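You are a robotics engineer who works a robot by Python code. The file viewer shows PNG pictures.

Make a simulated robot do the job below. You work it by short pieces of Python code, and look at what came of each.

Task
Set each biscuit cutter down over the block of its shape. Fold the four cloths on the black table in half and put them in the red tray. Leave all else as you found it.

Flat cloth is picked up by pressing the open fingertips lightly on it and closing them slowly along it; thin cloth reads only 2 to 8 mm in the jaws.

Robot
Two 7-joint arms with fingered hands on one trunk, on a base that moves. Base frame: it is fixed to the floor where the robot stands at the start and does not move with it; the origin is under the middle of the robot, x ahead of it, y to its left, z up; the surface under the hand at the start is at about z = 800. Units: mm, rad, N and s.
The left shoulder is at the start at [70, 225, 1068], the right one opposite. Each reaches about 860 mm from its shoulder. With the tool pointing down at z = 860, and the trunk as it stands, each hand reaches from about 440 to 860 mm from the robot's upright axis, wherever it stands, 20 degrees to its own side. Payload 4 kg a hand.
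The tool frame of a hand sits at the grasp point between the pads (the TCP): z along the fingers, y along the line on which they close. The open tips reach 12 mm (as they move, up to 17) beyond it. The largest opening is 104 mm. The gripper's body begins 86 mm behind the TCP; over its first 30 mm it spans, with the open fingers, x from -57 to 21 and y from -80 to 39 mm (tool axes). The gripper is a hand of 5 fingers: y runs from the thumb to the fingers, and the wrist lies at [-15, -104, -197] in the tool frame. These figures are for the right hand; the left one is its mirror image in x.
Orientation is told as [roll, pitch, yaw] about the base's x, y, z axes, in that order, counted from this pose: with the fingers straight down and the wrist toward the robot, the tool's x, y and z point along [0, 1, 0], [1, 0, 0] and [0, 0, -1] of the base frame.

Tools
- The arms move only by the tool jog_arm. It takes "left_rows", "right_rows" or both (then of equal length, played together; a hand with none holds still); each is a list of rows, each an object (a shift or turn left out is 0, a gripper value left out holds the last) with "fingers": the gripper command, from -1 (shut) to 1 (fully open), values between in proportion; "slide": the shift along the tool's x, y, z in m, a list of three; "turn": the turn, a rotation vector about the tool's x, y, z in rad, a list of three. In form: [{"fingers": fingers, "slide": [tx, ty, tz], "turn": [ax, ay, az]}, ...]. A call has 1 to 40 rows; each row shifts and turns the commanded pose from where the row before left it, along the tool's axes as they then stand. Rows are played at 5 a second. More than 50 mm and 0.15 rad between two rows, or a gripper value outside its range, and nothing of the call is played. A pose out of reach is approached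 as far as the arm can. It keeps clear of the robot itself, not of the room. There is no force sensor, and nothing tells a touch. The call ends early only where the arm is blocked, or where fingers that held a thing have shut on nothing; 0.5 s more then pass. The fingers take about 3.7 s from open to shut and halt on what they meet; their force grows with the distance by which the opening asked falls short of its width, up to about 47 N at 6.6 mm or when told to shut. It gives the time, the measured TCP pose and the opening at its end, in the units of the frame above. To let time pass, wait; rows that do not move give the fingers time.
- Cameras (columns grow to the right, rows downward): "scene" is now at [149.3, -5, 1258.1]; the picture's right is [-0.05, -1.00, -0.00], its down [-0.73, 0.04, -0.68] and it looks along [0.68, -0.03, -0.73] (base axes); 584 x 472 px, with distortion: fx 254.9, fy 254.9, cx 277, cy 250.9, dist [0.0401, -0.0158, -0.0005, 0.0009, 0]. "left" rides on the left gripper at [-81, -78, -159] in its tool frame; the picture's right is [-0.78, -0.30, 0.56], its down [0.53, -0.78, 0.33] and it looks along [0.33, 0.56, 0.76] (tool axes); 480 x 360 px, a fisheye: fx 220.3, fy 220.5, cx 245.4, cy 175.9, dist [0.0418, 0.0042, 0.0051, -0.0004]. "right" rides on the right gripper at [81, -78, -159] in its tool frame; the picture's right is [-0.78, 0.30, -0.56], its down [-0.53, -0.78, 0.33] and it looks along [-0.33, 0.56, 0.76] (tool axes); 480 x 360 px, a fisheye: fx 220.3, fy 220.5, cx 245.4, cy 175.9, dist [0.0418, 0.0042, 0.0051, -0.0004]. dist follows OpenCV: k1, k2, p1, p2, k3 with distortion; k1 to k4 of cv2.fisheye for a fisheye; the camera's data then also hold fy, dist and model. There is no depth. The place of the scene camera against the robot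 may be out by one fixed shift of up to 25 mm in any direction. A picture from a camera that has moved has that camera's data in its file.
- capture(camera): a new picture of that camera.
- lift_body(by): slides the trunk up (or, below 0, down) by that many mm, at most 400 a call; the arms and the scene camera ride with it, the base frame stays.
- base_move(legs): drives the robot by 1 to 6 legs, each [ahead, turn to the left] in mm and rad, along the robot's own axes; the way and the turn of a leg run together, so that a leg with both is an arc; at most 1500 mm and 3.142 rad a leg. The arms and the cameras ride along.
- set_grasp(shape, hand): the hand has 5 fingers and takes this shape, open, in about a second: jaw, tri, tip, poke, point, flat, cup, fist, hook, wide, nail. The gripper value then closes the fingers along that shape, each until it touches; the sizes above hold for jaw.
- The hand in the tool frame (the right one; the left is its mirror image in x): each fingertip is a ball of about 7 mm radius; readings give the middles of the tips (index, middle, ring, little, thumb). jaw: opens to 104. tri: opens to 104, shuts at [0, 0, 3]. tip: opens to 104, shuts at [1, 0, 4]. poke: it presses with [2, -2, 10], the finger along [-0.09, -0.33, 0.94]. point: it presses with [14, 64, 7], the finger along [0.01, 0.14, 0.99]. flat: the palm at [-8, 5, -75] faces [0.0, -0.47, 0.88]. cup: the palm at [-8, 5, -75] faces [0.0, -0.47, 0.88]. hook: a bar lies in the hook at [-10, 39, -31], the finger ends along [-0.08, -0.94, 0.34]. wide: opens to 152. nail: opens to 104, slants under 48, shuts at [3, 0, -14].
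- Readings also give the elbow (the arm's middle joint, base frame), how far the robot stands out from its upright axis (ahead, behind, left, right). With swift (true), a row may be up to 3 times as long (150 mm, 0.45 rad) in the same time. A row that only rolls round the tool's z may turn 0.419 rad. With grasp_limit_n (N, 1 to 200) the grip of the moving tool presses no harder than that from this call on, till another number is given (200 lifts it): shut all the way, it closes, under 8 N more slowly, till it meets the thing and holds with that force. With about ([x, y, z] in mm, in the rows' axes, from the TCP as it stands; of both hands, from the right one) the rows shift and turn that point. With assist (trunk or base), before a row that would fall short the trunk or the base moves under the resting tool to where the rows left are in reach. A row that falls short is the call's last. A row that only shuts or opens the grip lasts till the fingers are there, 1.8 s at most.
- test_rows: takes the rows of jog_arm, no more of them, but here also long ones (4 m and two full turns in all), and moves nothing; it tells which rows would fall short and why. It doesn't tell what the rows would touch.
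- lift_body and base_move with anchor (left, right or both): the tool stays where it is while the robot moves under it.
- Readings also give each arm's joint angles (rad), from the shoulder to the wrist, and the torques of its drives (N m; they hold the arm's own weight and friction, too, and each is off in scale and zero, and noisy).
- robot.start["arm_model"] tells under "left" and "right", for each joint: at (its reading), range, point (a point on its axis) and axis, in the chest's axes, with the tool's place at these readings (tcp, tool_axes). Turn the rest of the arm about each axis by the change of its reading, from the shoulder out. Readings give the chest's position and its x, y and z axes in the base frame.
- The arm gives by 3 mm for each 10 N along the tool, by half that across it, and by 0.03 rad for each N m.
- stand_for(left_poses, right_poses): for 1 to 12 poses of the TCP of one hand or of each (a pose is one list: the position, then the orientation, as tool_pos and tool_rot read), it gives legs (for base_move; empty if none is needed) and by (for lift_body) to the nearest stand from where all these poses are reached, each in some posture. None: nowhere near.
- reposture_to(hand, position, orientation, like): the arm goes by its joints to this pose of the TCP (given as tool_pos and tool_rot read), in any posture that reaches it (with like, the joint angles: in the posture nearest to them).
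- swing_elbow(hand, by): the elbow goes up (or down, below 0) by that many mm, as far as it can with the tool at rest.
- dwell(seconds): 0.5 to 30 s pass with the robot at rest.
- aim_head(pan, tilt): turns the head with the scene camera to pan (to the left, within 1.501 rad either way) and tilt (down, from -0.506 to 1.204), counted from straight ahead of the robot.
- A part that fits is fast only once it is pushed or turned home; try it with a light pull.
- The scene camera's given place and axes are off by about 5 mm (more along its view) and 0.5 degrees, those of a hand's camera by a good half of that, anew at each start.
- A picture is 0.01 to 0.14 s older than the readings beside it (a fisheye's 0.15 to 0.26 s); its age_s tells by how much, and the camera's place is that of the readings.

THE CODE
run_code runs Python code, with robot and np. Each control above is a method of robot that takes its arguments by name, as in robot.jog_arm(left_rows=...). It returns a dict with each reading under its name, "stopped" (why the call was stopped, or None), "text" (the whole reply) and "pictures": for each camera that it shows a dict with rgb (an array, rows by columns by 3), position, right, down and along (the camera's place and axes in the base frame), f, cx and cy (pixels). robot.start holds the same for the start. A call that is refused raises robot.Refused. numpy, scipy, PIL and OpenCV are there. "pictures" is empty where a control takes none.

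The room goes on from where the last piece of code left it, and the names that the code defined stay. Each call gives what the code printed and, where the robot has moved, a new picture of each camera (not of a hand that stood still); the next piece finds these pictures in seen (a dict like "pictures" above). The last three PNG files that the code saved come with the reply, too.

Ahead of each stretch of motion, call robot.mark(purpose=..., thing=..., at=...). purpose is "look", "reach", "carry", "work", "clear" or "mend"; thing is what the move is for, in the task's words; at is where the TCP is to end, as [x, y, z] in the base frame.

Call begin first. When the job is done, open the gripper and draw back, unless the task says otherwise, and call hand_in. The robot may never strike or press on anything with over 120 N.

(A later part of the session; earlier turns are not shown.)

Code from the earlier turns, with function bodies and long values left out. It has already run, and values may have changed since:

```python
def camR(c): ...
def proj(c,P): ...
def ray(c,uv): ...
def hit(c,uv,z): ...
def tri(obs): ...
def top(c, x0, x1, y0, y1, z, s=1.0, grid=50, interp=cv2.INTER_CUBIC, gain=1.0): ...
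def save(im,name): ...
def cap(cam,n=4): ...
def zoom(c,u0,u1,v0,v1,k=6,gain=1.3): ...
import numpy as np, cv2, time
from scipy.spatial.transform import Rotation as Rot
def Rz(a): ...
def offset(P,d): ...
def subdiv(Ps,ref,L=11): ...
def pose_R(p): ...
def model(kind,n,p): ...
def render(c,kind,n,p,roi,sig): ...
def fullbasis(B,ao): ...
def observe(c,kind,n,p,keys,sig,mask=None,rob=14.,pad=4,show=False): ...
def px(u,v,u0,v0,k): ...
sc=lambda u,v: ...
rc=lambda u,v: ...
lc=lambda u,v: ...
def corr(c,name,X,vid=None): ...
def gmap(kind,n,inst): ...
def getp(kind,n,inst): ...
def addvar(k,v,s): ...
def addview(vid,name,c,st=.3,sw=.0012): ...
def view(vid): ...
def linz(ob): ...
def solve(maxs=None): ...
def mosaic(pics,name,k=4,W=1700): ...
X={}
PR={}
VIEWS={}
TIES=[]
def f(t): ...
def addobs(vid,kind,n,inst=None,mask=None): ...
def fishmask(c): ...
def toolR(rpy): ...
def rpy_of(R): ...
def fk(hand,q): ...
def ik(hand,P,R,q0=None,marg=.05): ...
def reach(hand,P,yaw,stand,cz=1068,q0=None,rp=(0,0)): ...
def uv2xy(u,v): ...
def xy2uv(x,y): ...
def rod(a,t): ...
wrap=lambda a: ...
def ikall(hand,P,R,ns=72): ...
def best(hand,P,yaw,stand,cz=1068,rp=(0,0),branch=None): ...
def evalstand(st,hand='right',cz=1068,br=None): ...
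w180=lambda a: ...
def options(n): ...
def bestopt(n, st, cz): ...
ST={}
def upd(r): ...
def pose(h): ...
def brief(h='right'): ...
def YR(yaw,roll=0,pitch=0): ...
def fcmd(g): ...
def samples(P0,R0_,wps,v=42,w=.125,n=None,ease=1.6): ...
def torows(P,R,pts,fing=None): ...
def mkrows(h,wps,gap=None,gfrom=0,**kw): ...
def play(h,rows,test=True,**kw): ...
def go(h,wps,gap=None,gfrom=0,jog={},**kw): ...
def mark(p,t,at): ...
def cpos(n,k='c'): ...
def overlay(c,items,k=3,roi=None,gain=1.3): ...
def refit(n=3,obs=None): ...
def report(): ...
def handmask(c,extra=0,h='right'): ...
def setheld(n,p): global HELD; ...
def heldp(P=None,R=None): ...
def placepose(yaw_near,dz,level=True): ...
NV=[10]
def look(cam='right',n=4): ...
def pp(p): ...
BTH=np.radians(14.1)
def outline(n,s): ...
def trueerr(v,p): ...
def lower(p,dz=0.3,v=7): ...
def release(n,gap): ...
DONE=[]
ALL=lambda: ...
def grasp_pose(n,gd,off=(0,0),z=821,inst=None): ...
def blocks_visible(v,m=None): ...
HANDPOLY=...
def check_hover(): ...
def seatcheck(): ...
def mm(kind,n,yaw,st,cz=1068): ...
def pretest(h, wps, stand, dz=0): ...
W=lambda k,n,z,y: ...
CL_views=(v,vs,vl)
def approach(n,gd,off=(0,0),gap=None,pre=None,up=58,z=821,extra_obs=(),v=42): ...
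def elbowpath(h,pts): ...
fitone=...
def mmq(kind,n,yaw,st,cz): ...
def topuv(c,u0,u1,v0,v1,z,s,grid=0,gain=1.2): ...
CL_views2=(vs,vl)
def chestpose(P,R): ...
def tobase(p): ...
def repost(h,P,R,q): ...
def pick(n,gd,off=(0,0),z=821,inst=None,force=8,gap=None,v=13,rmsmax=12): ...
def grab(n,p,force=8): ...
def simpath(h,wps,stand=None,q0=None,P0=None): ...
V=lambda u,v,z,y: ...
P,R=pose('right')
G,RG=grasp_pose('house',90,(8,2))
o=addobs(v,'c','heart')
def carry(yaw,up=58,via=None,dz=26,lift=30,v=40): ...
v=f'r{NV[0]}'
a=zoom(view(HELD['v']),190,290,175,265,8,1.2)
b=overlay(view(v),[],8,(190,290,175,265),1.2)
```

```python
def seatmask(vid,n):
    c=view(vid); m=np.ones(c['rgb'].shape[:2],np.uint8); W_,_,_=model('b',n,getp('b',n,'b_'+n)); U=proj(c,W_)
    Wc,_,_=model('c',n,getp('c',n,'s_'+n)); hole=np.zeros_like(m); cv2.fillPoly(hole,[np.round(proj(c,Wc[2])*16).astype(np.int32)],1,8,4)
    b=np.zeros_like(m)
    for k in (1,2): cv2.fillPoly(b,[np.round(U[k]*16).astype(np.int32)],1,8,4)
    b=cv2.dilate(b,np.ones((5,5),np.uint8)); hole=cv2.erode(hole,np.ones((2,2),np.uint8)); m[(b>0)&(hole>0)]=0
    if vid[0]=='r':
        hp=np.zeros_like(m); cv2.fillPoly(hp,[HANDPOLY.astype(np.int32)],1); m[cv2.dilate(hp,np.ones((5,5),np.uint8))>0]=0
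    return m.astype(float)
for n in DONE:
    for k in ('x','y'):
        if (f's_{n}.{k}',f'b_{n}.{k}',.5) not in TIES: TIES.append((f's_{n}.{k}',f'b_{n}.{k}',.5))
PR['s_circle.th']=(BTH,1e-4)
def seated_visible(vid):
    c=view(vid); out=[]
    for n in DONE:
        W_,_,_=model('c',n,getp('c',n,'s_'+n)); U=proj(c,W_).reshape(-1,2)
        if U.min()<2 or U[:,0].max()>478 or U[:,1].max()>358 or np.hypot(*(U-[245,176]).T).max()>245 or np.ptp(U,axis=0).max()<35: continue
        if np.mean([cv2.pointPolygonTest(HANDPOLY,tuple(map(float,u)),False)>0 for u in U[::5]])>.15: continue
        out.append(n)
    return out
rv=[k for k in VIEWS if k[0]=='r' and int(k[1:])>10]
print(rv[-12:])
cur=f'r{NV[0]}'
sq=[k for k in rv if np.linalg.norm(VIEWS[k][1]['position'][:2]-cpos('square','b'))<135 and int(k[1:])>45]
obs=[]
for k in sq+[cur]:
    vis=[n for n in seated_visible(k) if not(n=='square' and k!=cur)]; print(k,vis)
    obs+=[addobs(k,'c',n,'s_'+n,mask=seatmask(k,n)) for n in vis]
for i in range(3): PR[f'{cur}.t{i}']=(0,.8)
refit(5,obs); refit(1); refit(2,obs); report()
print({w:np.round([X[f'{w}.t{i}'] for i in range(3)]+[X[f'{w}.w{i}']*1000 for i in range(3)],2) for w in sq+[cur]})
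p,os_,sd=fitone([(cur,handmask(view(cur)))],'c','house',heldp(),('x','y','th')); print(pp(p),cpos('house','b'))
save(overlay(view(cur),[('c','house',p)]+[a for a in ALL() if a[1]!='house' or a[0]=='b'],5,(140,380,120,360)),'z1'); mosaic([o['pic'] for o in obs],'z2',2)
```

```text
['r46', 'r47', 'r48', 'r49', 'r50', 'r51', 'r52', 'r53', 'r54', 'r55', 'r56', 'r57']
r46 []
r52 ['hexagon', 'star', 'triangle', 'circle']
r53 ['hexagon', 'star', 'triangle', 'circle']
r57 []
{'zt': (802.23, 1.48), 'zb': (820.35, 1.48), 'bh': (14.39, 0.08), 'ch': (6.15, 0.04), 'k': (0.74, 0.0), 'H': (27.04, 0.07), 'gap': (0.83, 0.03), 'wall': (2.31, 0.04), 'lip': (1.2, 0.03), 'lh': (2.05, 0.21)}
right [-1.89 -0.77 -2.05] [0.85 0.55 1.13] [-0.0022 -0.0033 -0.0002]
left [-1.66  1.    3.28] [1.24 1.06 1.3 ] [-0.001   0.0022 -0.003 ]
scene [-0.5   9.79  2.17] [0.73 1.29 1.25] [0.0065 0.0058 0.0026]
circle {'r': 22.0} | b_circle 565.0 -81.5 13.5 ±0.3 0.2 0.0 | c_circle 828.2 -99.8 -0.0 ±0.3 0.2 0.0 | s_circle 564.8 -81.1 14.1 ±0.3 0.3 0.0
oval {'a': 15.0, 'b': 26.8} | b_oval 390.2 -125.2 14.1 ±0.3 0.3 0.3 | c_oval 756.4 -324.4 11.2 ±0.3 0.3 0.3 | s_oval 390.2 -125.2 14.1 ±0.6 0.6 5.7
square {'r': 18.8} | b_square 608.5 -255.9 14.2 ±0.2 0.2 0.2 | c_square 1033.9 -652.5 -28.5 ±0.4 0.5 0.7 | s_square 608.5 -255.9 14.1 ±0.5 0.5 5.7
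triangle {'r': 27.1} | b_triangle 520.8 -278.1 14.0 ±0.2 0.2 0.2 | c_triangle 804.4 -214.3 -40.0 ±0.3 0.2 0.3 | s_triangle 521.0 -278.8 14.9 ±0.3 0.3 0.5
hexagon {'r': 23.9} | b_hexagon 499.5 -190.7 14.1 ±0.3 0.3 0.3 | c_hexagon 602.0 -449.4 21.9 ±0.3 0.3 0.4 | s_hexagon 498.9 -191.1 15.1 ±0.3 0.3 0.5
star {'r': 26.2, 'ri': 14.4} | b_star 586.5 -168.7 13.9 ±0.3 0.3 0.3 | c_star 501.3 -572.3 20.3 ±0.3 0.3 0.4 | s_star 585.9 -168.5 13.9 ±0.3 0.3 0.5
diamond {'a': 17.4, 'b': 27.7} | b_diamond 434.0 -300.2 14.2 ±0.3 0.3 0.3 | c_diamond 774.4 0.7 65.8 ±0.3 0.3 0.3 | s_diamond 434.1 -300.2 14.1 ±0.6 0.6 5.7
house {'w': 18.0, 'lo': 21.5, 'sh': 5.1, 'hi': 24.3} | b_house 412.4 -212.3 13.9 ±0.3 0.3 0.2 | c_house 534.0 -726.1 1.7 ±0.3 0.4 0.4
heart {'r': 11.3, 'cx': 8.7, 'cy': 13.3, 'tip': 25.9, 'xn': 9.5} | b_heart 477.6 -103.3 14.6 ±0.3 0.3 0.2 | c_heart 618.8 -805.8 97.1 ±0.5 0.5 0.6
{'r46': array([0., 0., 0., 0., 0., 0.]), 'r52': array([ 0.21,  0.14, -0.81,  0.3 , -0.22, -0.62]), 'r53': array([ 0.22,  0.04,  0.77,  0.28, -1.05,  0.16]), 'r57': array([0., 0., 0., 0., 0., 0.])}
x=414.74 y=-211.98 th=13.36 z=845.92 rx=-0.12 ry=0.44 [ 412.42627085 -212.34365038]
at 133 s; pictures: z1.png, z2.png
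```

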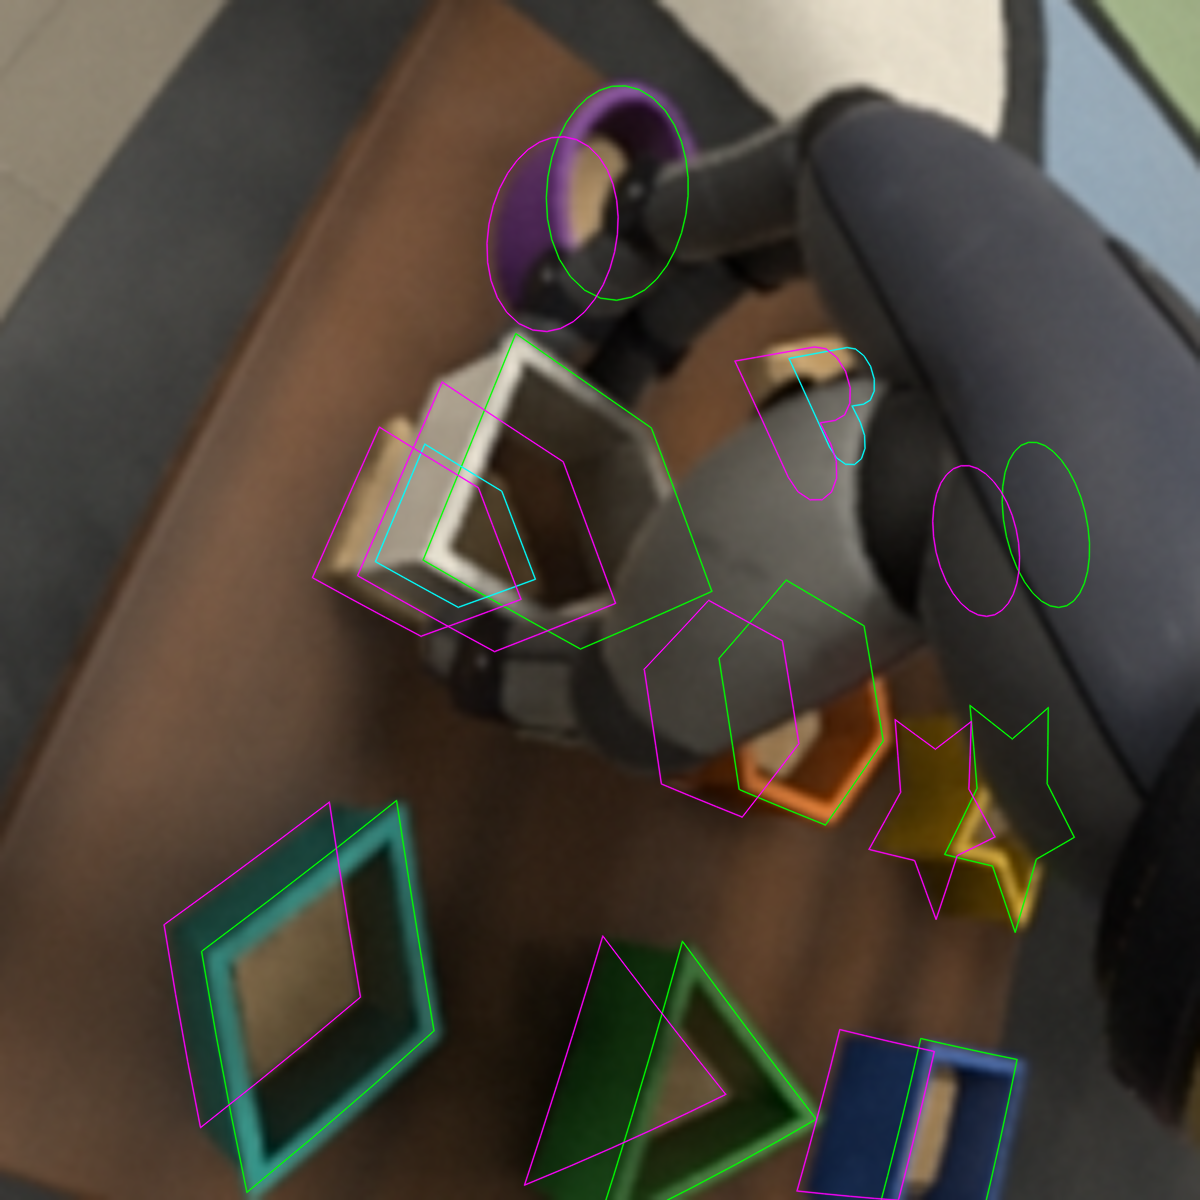

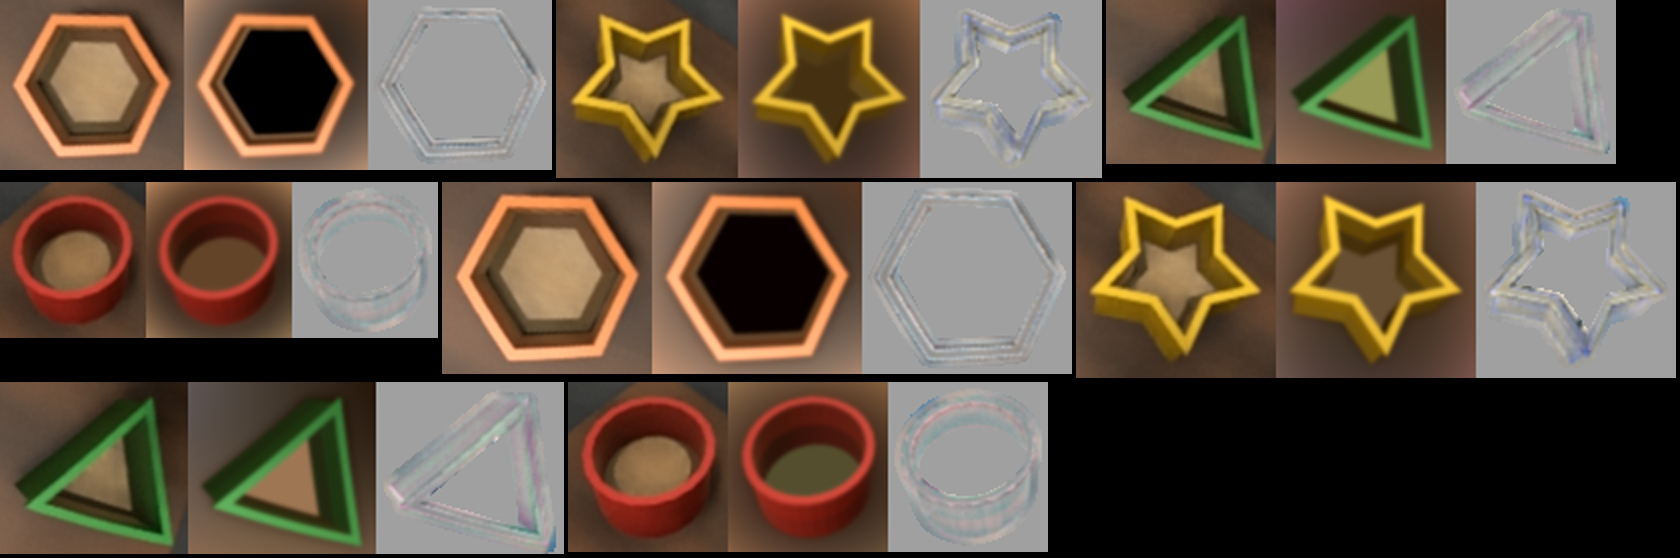

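```python
obs=[addobs(cur,'c',n,'s_'+n,mask=seatmask(cur,n)) for n in ('diamond','triangle','oval','square')]
refit(6,obs); print([round(o['rms'],1) for o in obs],np.round([X[f'{cur}.t{i}'] for i in range(3)]+[X[f'{cur}.w{i}']*1000 for i in range(3)],2),[round(X[f'right.t{i}'],2) for i in range(3)])
p,os_,sd=fitone([(cur,handmask(view(cur)))],'c','house',heldp(),('x','y','th')); print(pp(p),cpos('house','b'))
save(overlay(view(cur),[('c','house',p)]+[a for a in ALL() if a[1]!='house' or a[0]=='b'],5,(140,380,120,360)),'z2')
q=dict(p); q['x']-=0.6   # foot of the slightly tilted cutter
if np.hypot(q['x']-X['b_house.x'],q['y']-X['b_house.y'])<4:
    lower(q); v=seatcheck()
```

```text
[np.float64(3.7), np.float64(3.6), np.float64(2.3), np.float64(3.6)] [-0.5  -0.18 -1.38 -0.49  0.92  0.25] [np.float64(-1.86), np.float64(-0.76), np.float64(-2.01)]
x=413.57 y=-213.09 th=13.30 z=845.92 rx=-0.12 ry=0.44 [ 412.45292199 -212.3151844 ]
shift [ -0.52   0.78 -25.24] turn 0.8
right [404.1, -210.0, 840.5] [ -0.23   0.11 105.6 ] gap 36.3 q [1.531, 0.103, -1.812, 1.812, 1.194, -0.742, 0.454] elb [595.0, -570.0, 1110.0]
  t 133.9 base [133.0, -515.2, 0.424] chest [131.6, -516.5, 1127.7] stopped: None
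pred x=413.66 y=-210.72 th=14.38 z=821.50 rx=-0.11 ry=-0.03
fit  x=413.92 y=-211.29 th=13.87 z=821.50 rx=-0.11 ry=-0.03 7.6390012481828435 block [ 412.45292199 -212.3151844 ]
at 134 s; pictures: scene, right, z2.png, z1.png
```

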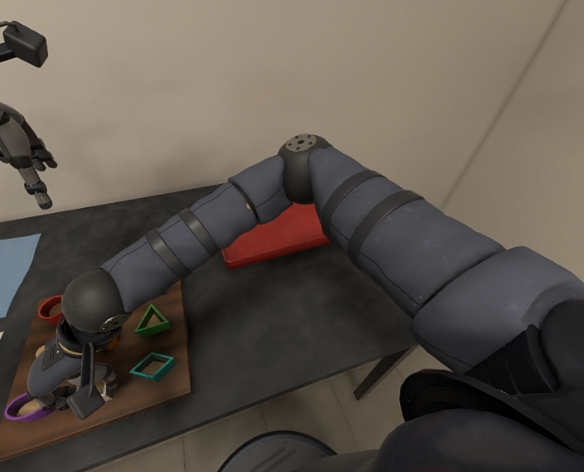

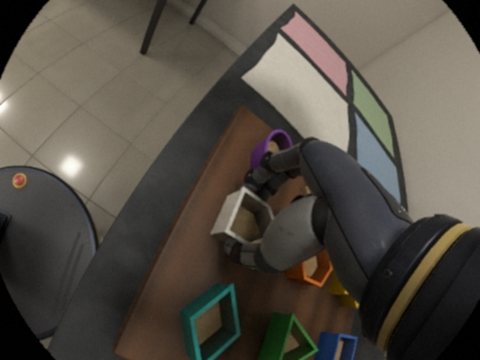

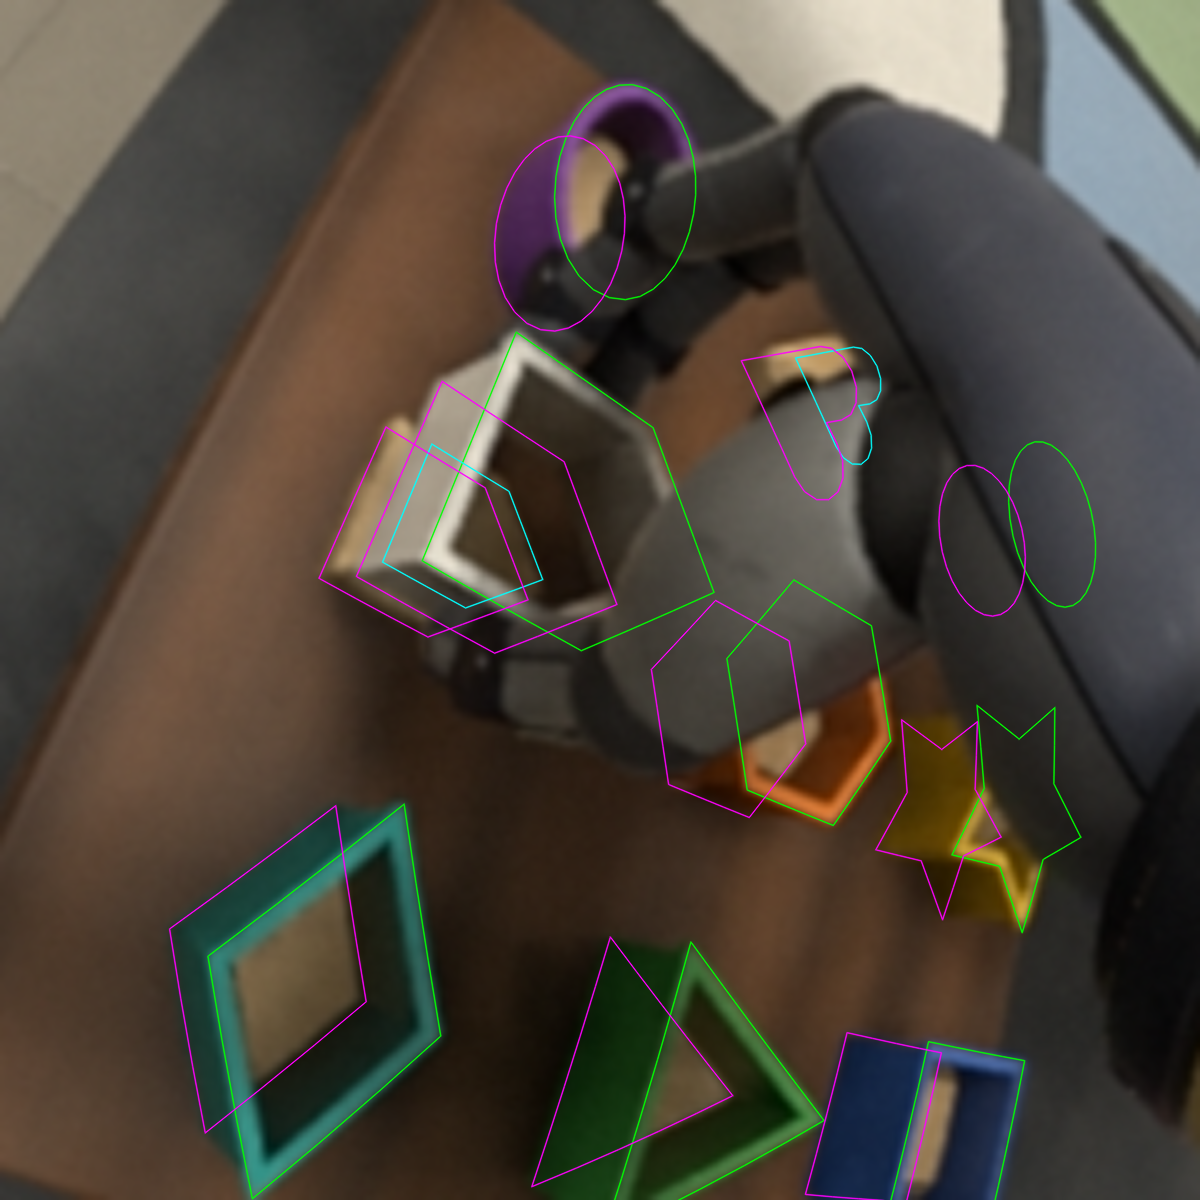

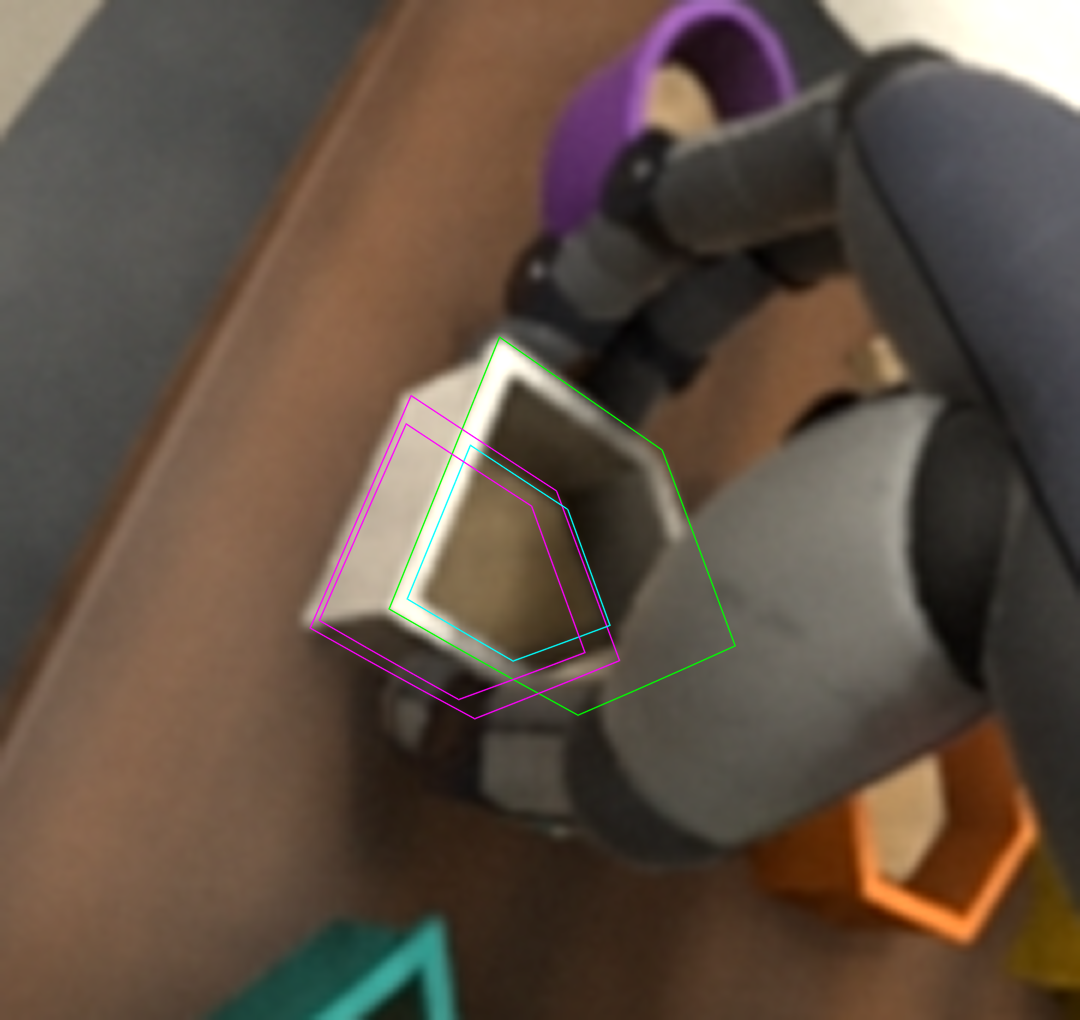

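```python
release('house',58)
for k in ('x','y'): TIES.append((f's_house.{k}',f'b_house.{k}',.5))
P,R=pose('right'); G,RG=grasp_pose('heart',51.3,(1.5,6.5)); mark('reach','heart biscuit cutter',G); print(G,np.degrees(rpy_of(RG)))
Vp=V(470,-620,890,126); e=(np.array(Vp[0])-P)*[1,1,0]; e/=np.linalg.norm(e)
go('right',[(P+[0,0,28],R),(P+e*35+[0,0,50],YR(108)),Vp,(G+[-3,28,60],YR(146)),(G+[0,0,37],RG)],gap=66,gfrom=4)
v=look(); obs=[addobs(v,'c','heart',mask=handmask(view(v)))]; old=cpos('heart').copy(); save(overlay(view(v),ALL(),3),'z1'); refit(4,obs); print(old,cpos('heart'),np.degrees(X['c_heart.th']),obs[0]['rms']); mosaic([obs[0]['pic']],'z2',4)
```

```text
gap 58.7 [[9.0, 36.5, 3.9], [-8.8, 35.8, 4.5], [-25.8, -6.0, -55.8], [-36.8, -7.8, -62.9], [0.3, -38.0, 2.9]] None
[ 612.39607389 -803.62497125  821.        ] [  0.           0.         148.40808522]
right [614.4, -803.2, 856.2] [  0.11  -0.11 148.51] gap 66.0 q [1.358, 1.567, -1.593, 1.684, 2.11, -1.655, -2.087] elb [443.0, -985.0, 1126.0]
  t 139.7 base [133.0, -515.2, 0.424] chest [131.9, -516.5, 1130.6] stopped: None
[ 618.71857809 -805.75239706] [ 619.04407227 -806.39307109] 97.04057809434492 4.95864956975982
at 140 s; pictures: scene, right, z1.png, z2.png
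```

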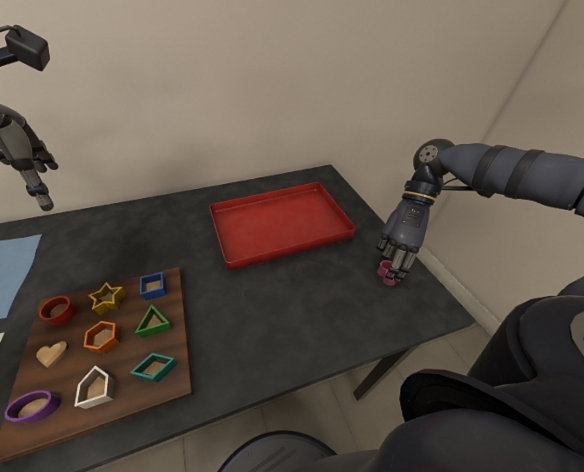

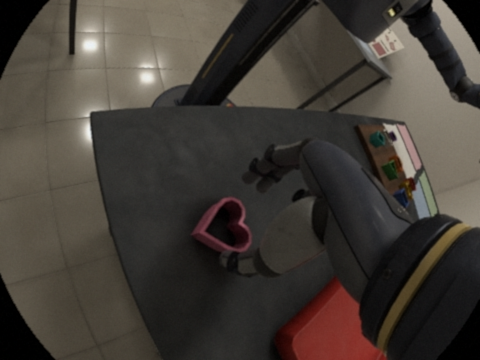

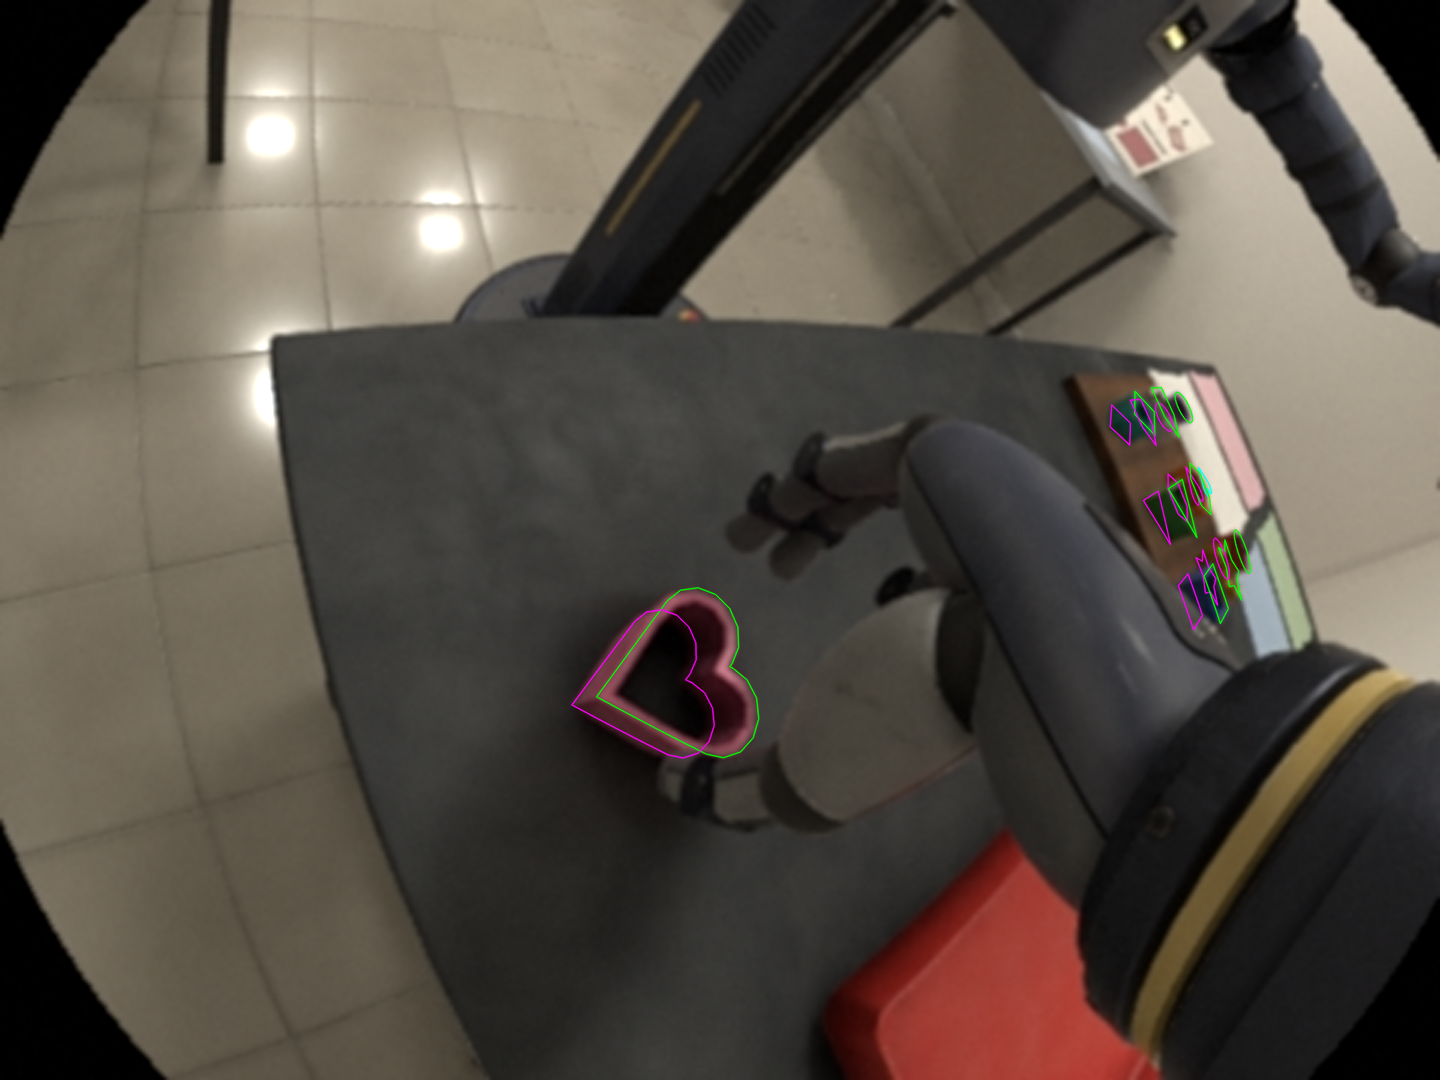

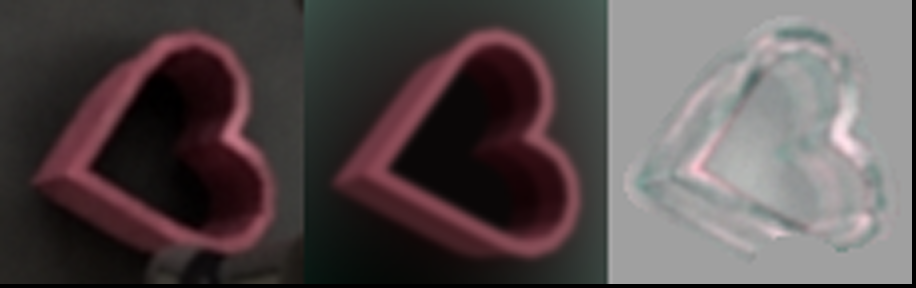

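```python
TORSOV=v
pick('heart',51.3,(1.5,6.5))
```

```text
right [613.0, -804.2, 821.2] [ -0.29   0.11 148.51] gap 66.0 q [1.293, 1.546, -1.63, 1.66, 2.098, -1.562, -2.147] elb [449.0, -982.0, 1122.0]
  t 141.0 base [133.0, -515.2, 0.424] chest [131.9, -516.7, 1130.6] stopped: None
before closing x=618.81 y=-807.37 th=96.83 z=802.15 rx=0.00 ry=0.00 5.023148368960262
right [613.3, -804.0, 821.1] [ -0.29   0.11 148.4 ] gap 41.8 q [1.293, 1.545, -1.63, 1.658, 2.098, -1.562, -2.147] elb [449.0, -981.0, 1122.0]
  t 142.9 base [133.0, -515.2, 0.424] chest [131.9, -516.7, 1130.6] stopped: None
[[10.5, 28.3, 4.5], [-8.9, 27.3, 4.6], [-25.1, -6.6, -60.2], [-36.3, -8.1, -66.9], [-0.2, -31.4, 3.0]]
flat x=619.06 y=-805.53 th=96.44 z=802.15 rx=0.00 ry=0.00 4.9986593511253155
free x=620.35 y=-809.88 th=96.22 z=806.15 rx=-4.02 ry=-1.33 4.586068495121774
in hand t [-1.62 -5.67 18.96] rot [  0.27   0.16 -51.96]
at 143 s; pictures: scene, right, z1.png, z2.png
```

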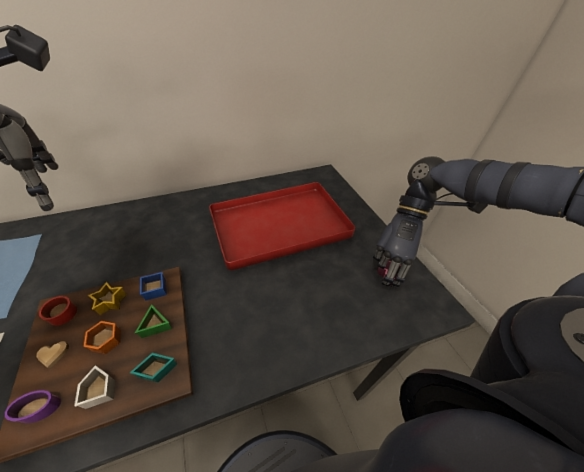

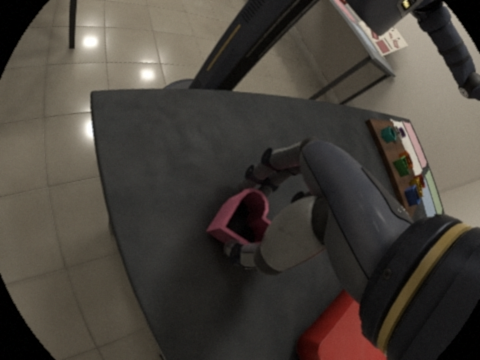

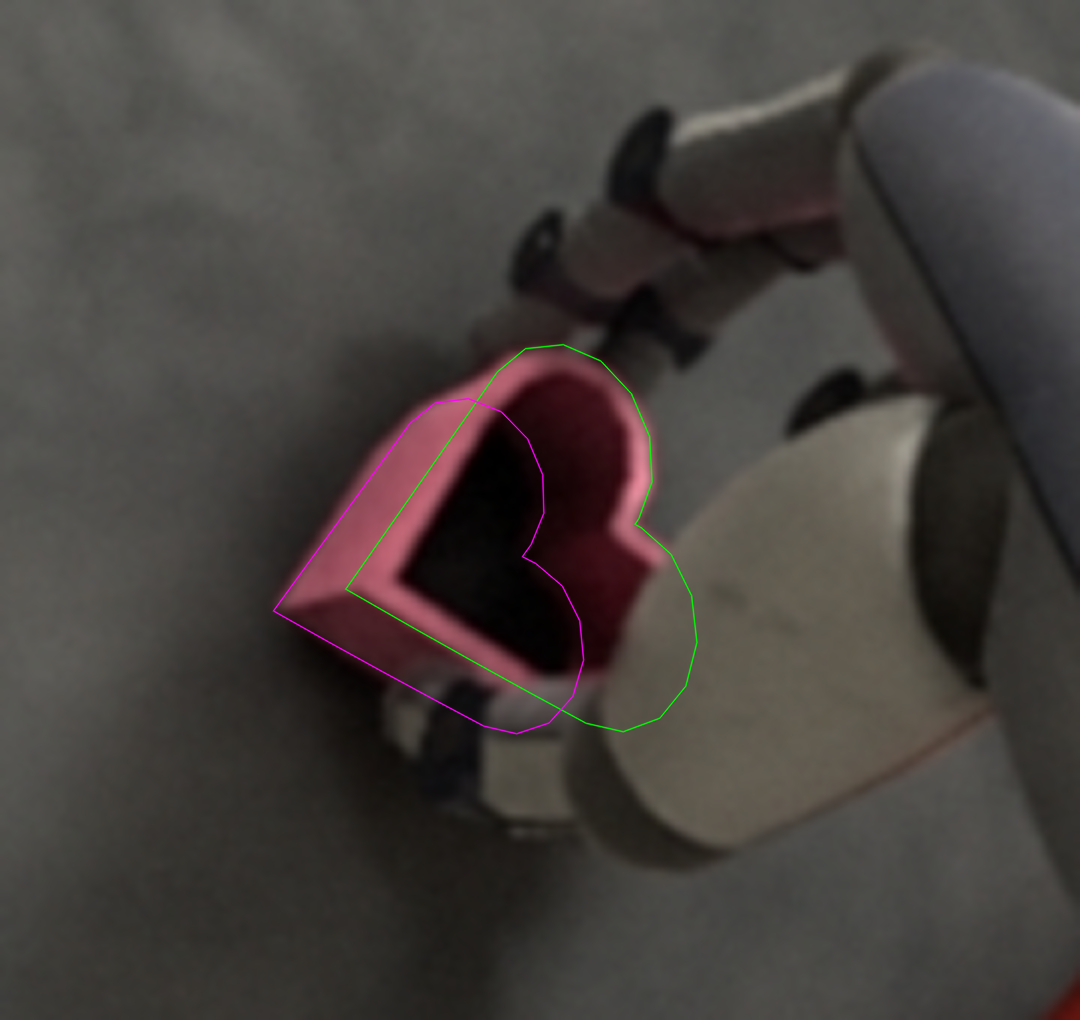

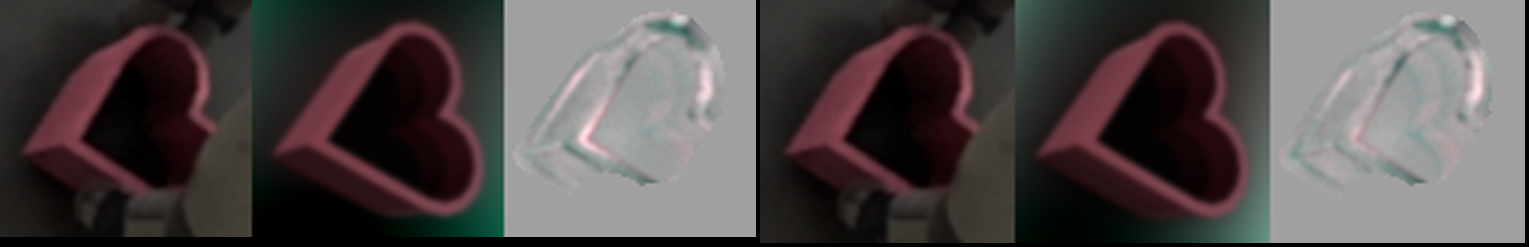

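```python
p=carry(66,up=72,via=[V(490,-600,895,108)])
cur=f'r{NV[0]}'
for i in range(3): PR[f'{cur}.t{i}']=(0,.8)
a=zoom(view(HELD['v']),190,290,175,265,8,1.5); b=overlay(view(cur),[],8,(190,290,175,265),1.5); save(np.hstack([a,b]),'z3')
```

```text
to [478.2 -97.4 865.3] [-0.3  0.1 66.1]
right [477.2, -96.9, 865.2] [-0.29  0.   66.18] gap 42.0 q [1.433, -0.173, -1.632, 1.354, 0.929, -1.087, 0.949] elb [547.0, -492.0, 1085.0]
  t 147.9 base [133.0, -515.2, 0.424] chest [131.7, -516.5, 1130.9] stopped: None
[] [] view shift [0. 0. 0. 0. 0. 0.]
pred x=476.48 y=-102.78 th=14.22 z=846.24 rx=0.10 ry=-0.05
fit  x=477.20 y=-102.64 th=14.98 z=846.24 rx=0.10 ry=-0.05 7.021671303097862
fit6 x=474.06 y=-103.51 th=13.92 z=847.52 rx=-0.64 ry=4.32 6.428104948312697
block [ 477.50193826 -103.35928663]
at 148 s; pictures: scene, right, z1.png, z2.png, z3.png
```

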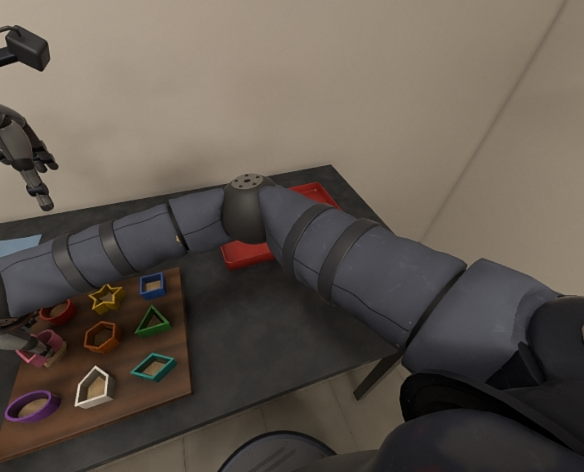

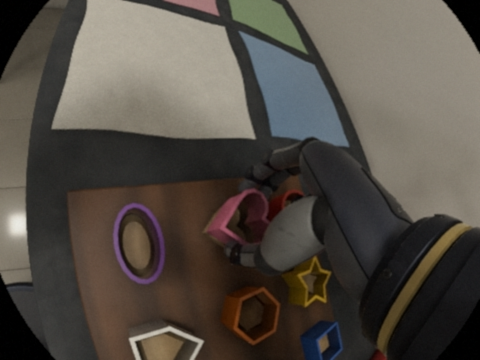

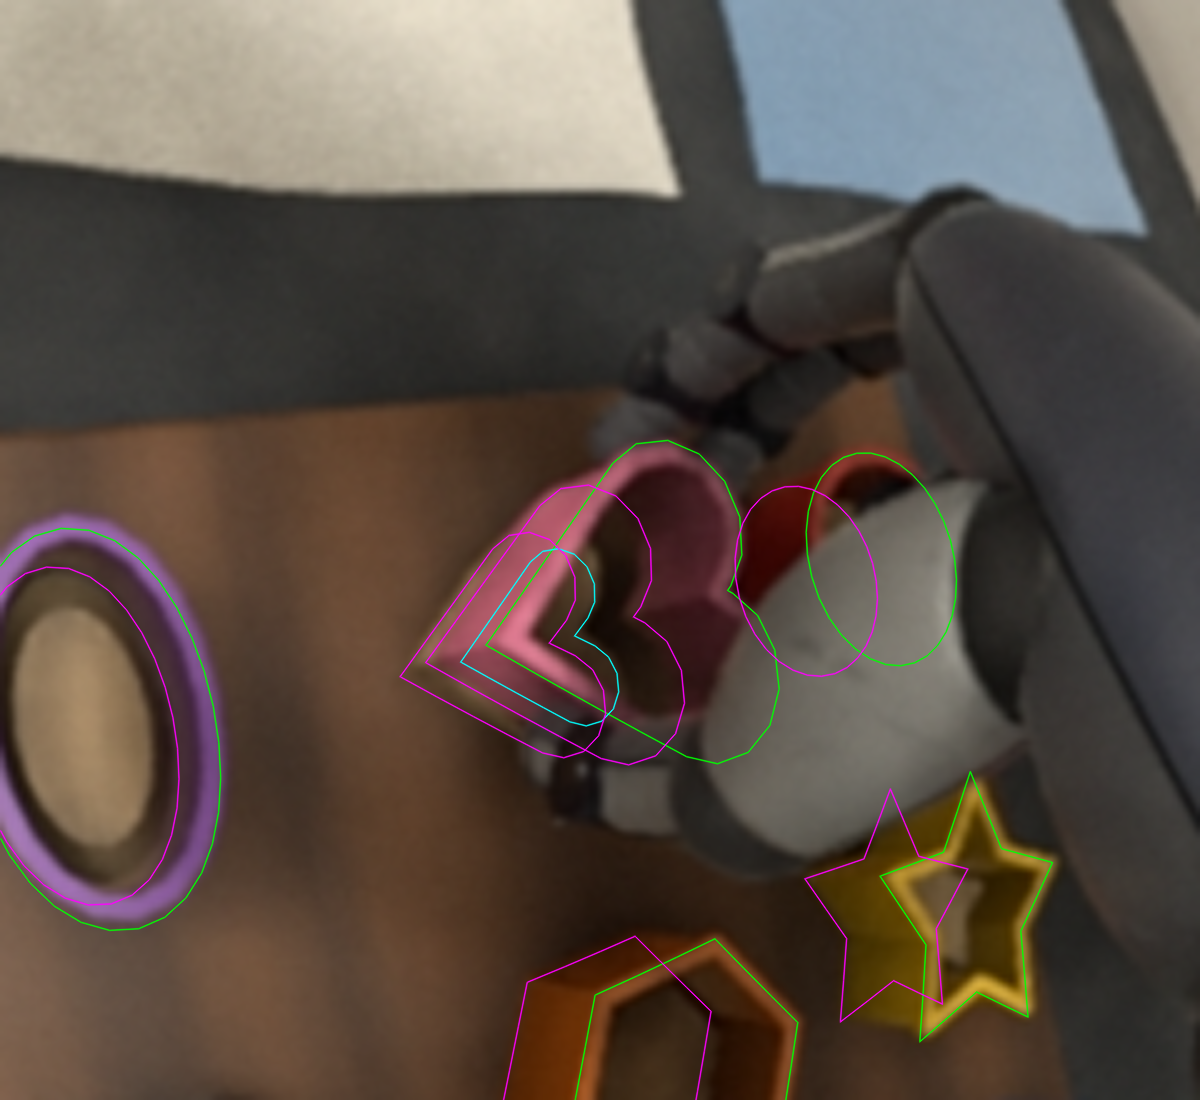

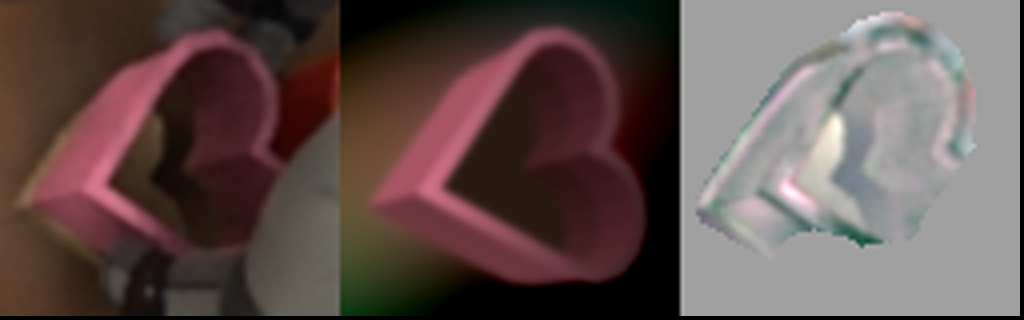

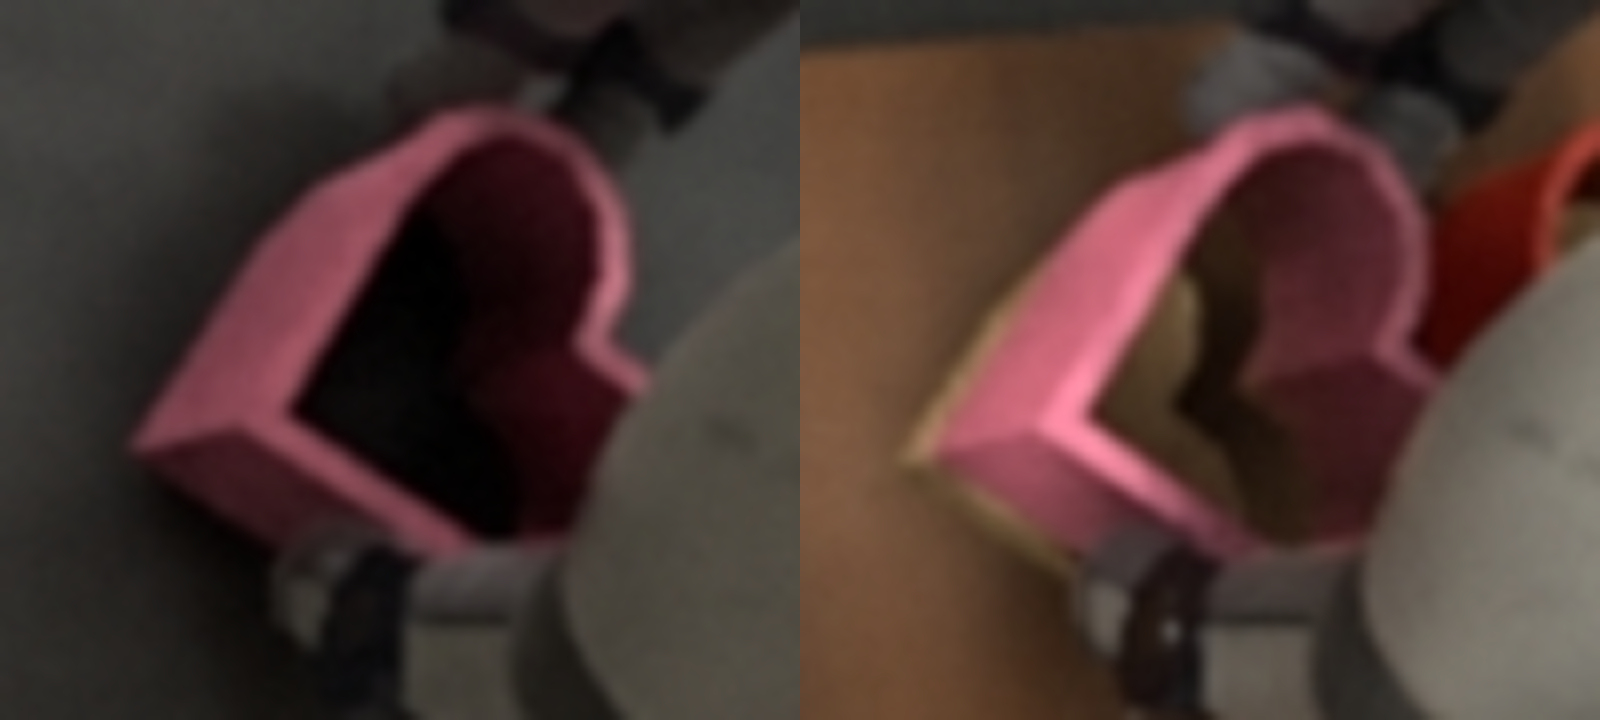

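```python
obs=[addobs(cur,'c',n,'s_'+n,mask=seatmask(cur,n)) for n in ('oval','hexagon','star','house')]
refit(6,obs); print([round(o['rms'],1) for o in obs],np.round([X[f'{cur}.t{i}'] for i in range(3)]+[X[f'{cur}.w{i}']*1000 for i in range(3)],2))
p,os_,sd=fitone([(cur,handmask(view(cur)))],'c','heart',heldp(),('x','y','th')); print(pp(p),cpos('heart','b'),np.degrees(X['b_heart.th']))
q=dict(p); q['th']=np.radians(14.3); q['x']-=.3
if np.hypot(q['x']-X['b_heart.x'],q['y']-X['b_heart.y'])<4:
    lower(q); v=seatcheck()
```

```text
[np.float64(3.6), np.float64(3.1), np.float64(3.6), np.float64(5.6)] [-0.28 -0.92 -0.58 -0.47  0.78  1.3 ]
x=476.36 y=-103.56 th=15.29 z=846.24 rx=0.10 ry=-0.05 [ 477.51470342 -103.29387259] 14.590843823025654
shift [  1.45   0.26 -25.54] turn -0.2
right [479.0, -97.0, 840.4] [ 0.    0.11 65.78] gap 42.2 q [1.347, -0.171, -1.611, 1.33, 0.855, -1.087, 0.927] elb [543.0, -494.0, 1058.0]
  t 149.3 base [133.0, -515.2, 0.424] chest [131.7, -516.7, 1130.4] stopped: None
pred x=478.14 y=-102.87 th=13.82 z=821.45 rx=0.12 ry=0.26
fit  x=478.27 y=-102.78 th=14.08 z=821.45 rx=0.12 ry=0.26 6.000786428930679 block [ 477.51470342 -103.29387259]
at 149 s; pictures: scene, right, z1.png
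```

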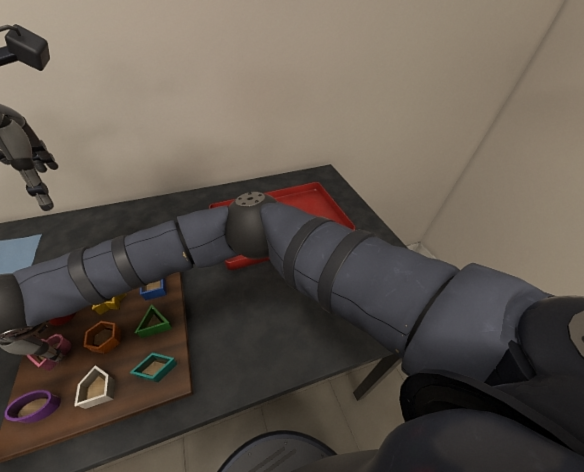

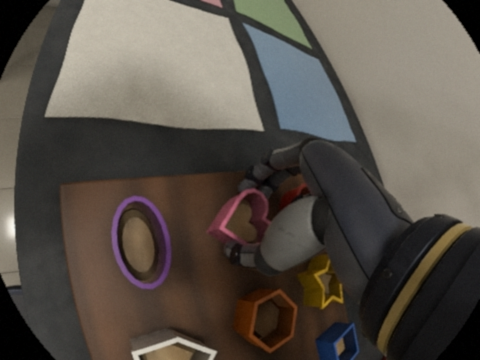

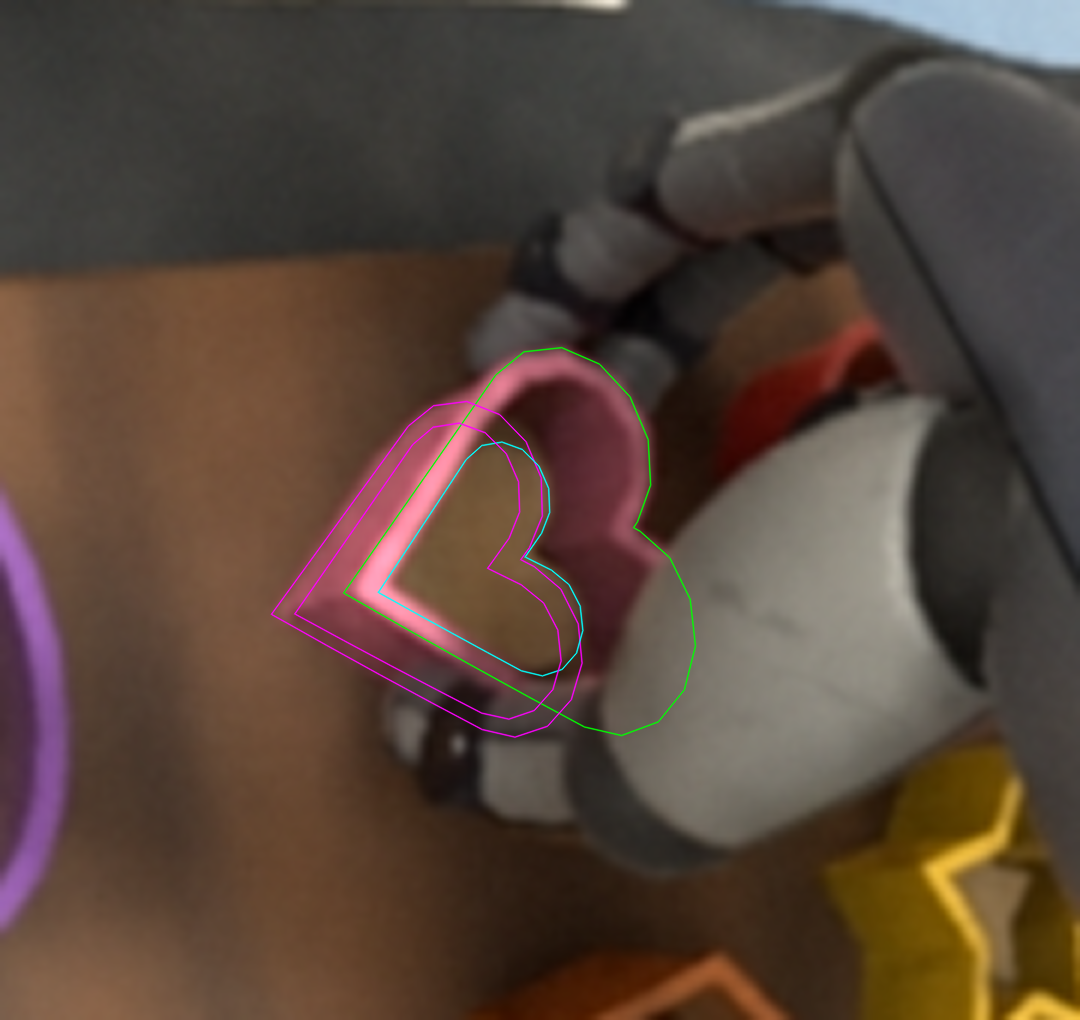

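```python
release('heart',66)
for k in ('x','y'): TIES.append((f's_heart.{k}',f'b_heart.{k}',.5))
save(topuv(view(CL_views2[0]),220,950,-200,620,803,1.8,grid=50,gain=1.1),'z1')
save(topuv(view(CL_views2[1]),220,950,-200,620,803,1.8,grid=50,gain=1.1),'z2')
c=view('r11'); save(zoom(view(CL_views[0]),60,260,120,300,7,1.1),'z3')
```

```text
gap 65.8 [[7.9, 39.2, 3.6], [-9.0, 40.3, 4.2], [-24.2, -5.0, -57.2], [-37.8, -7.8, -62.9], [0.6, -41.2, 3.1]] None
at 151 s; pictures: scene, right, z1.png, z2.png, z3.png
```

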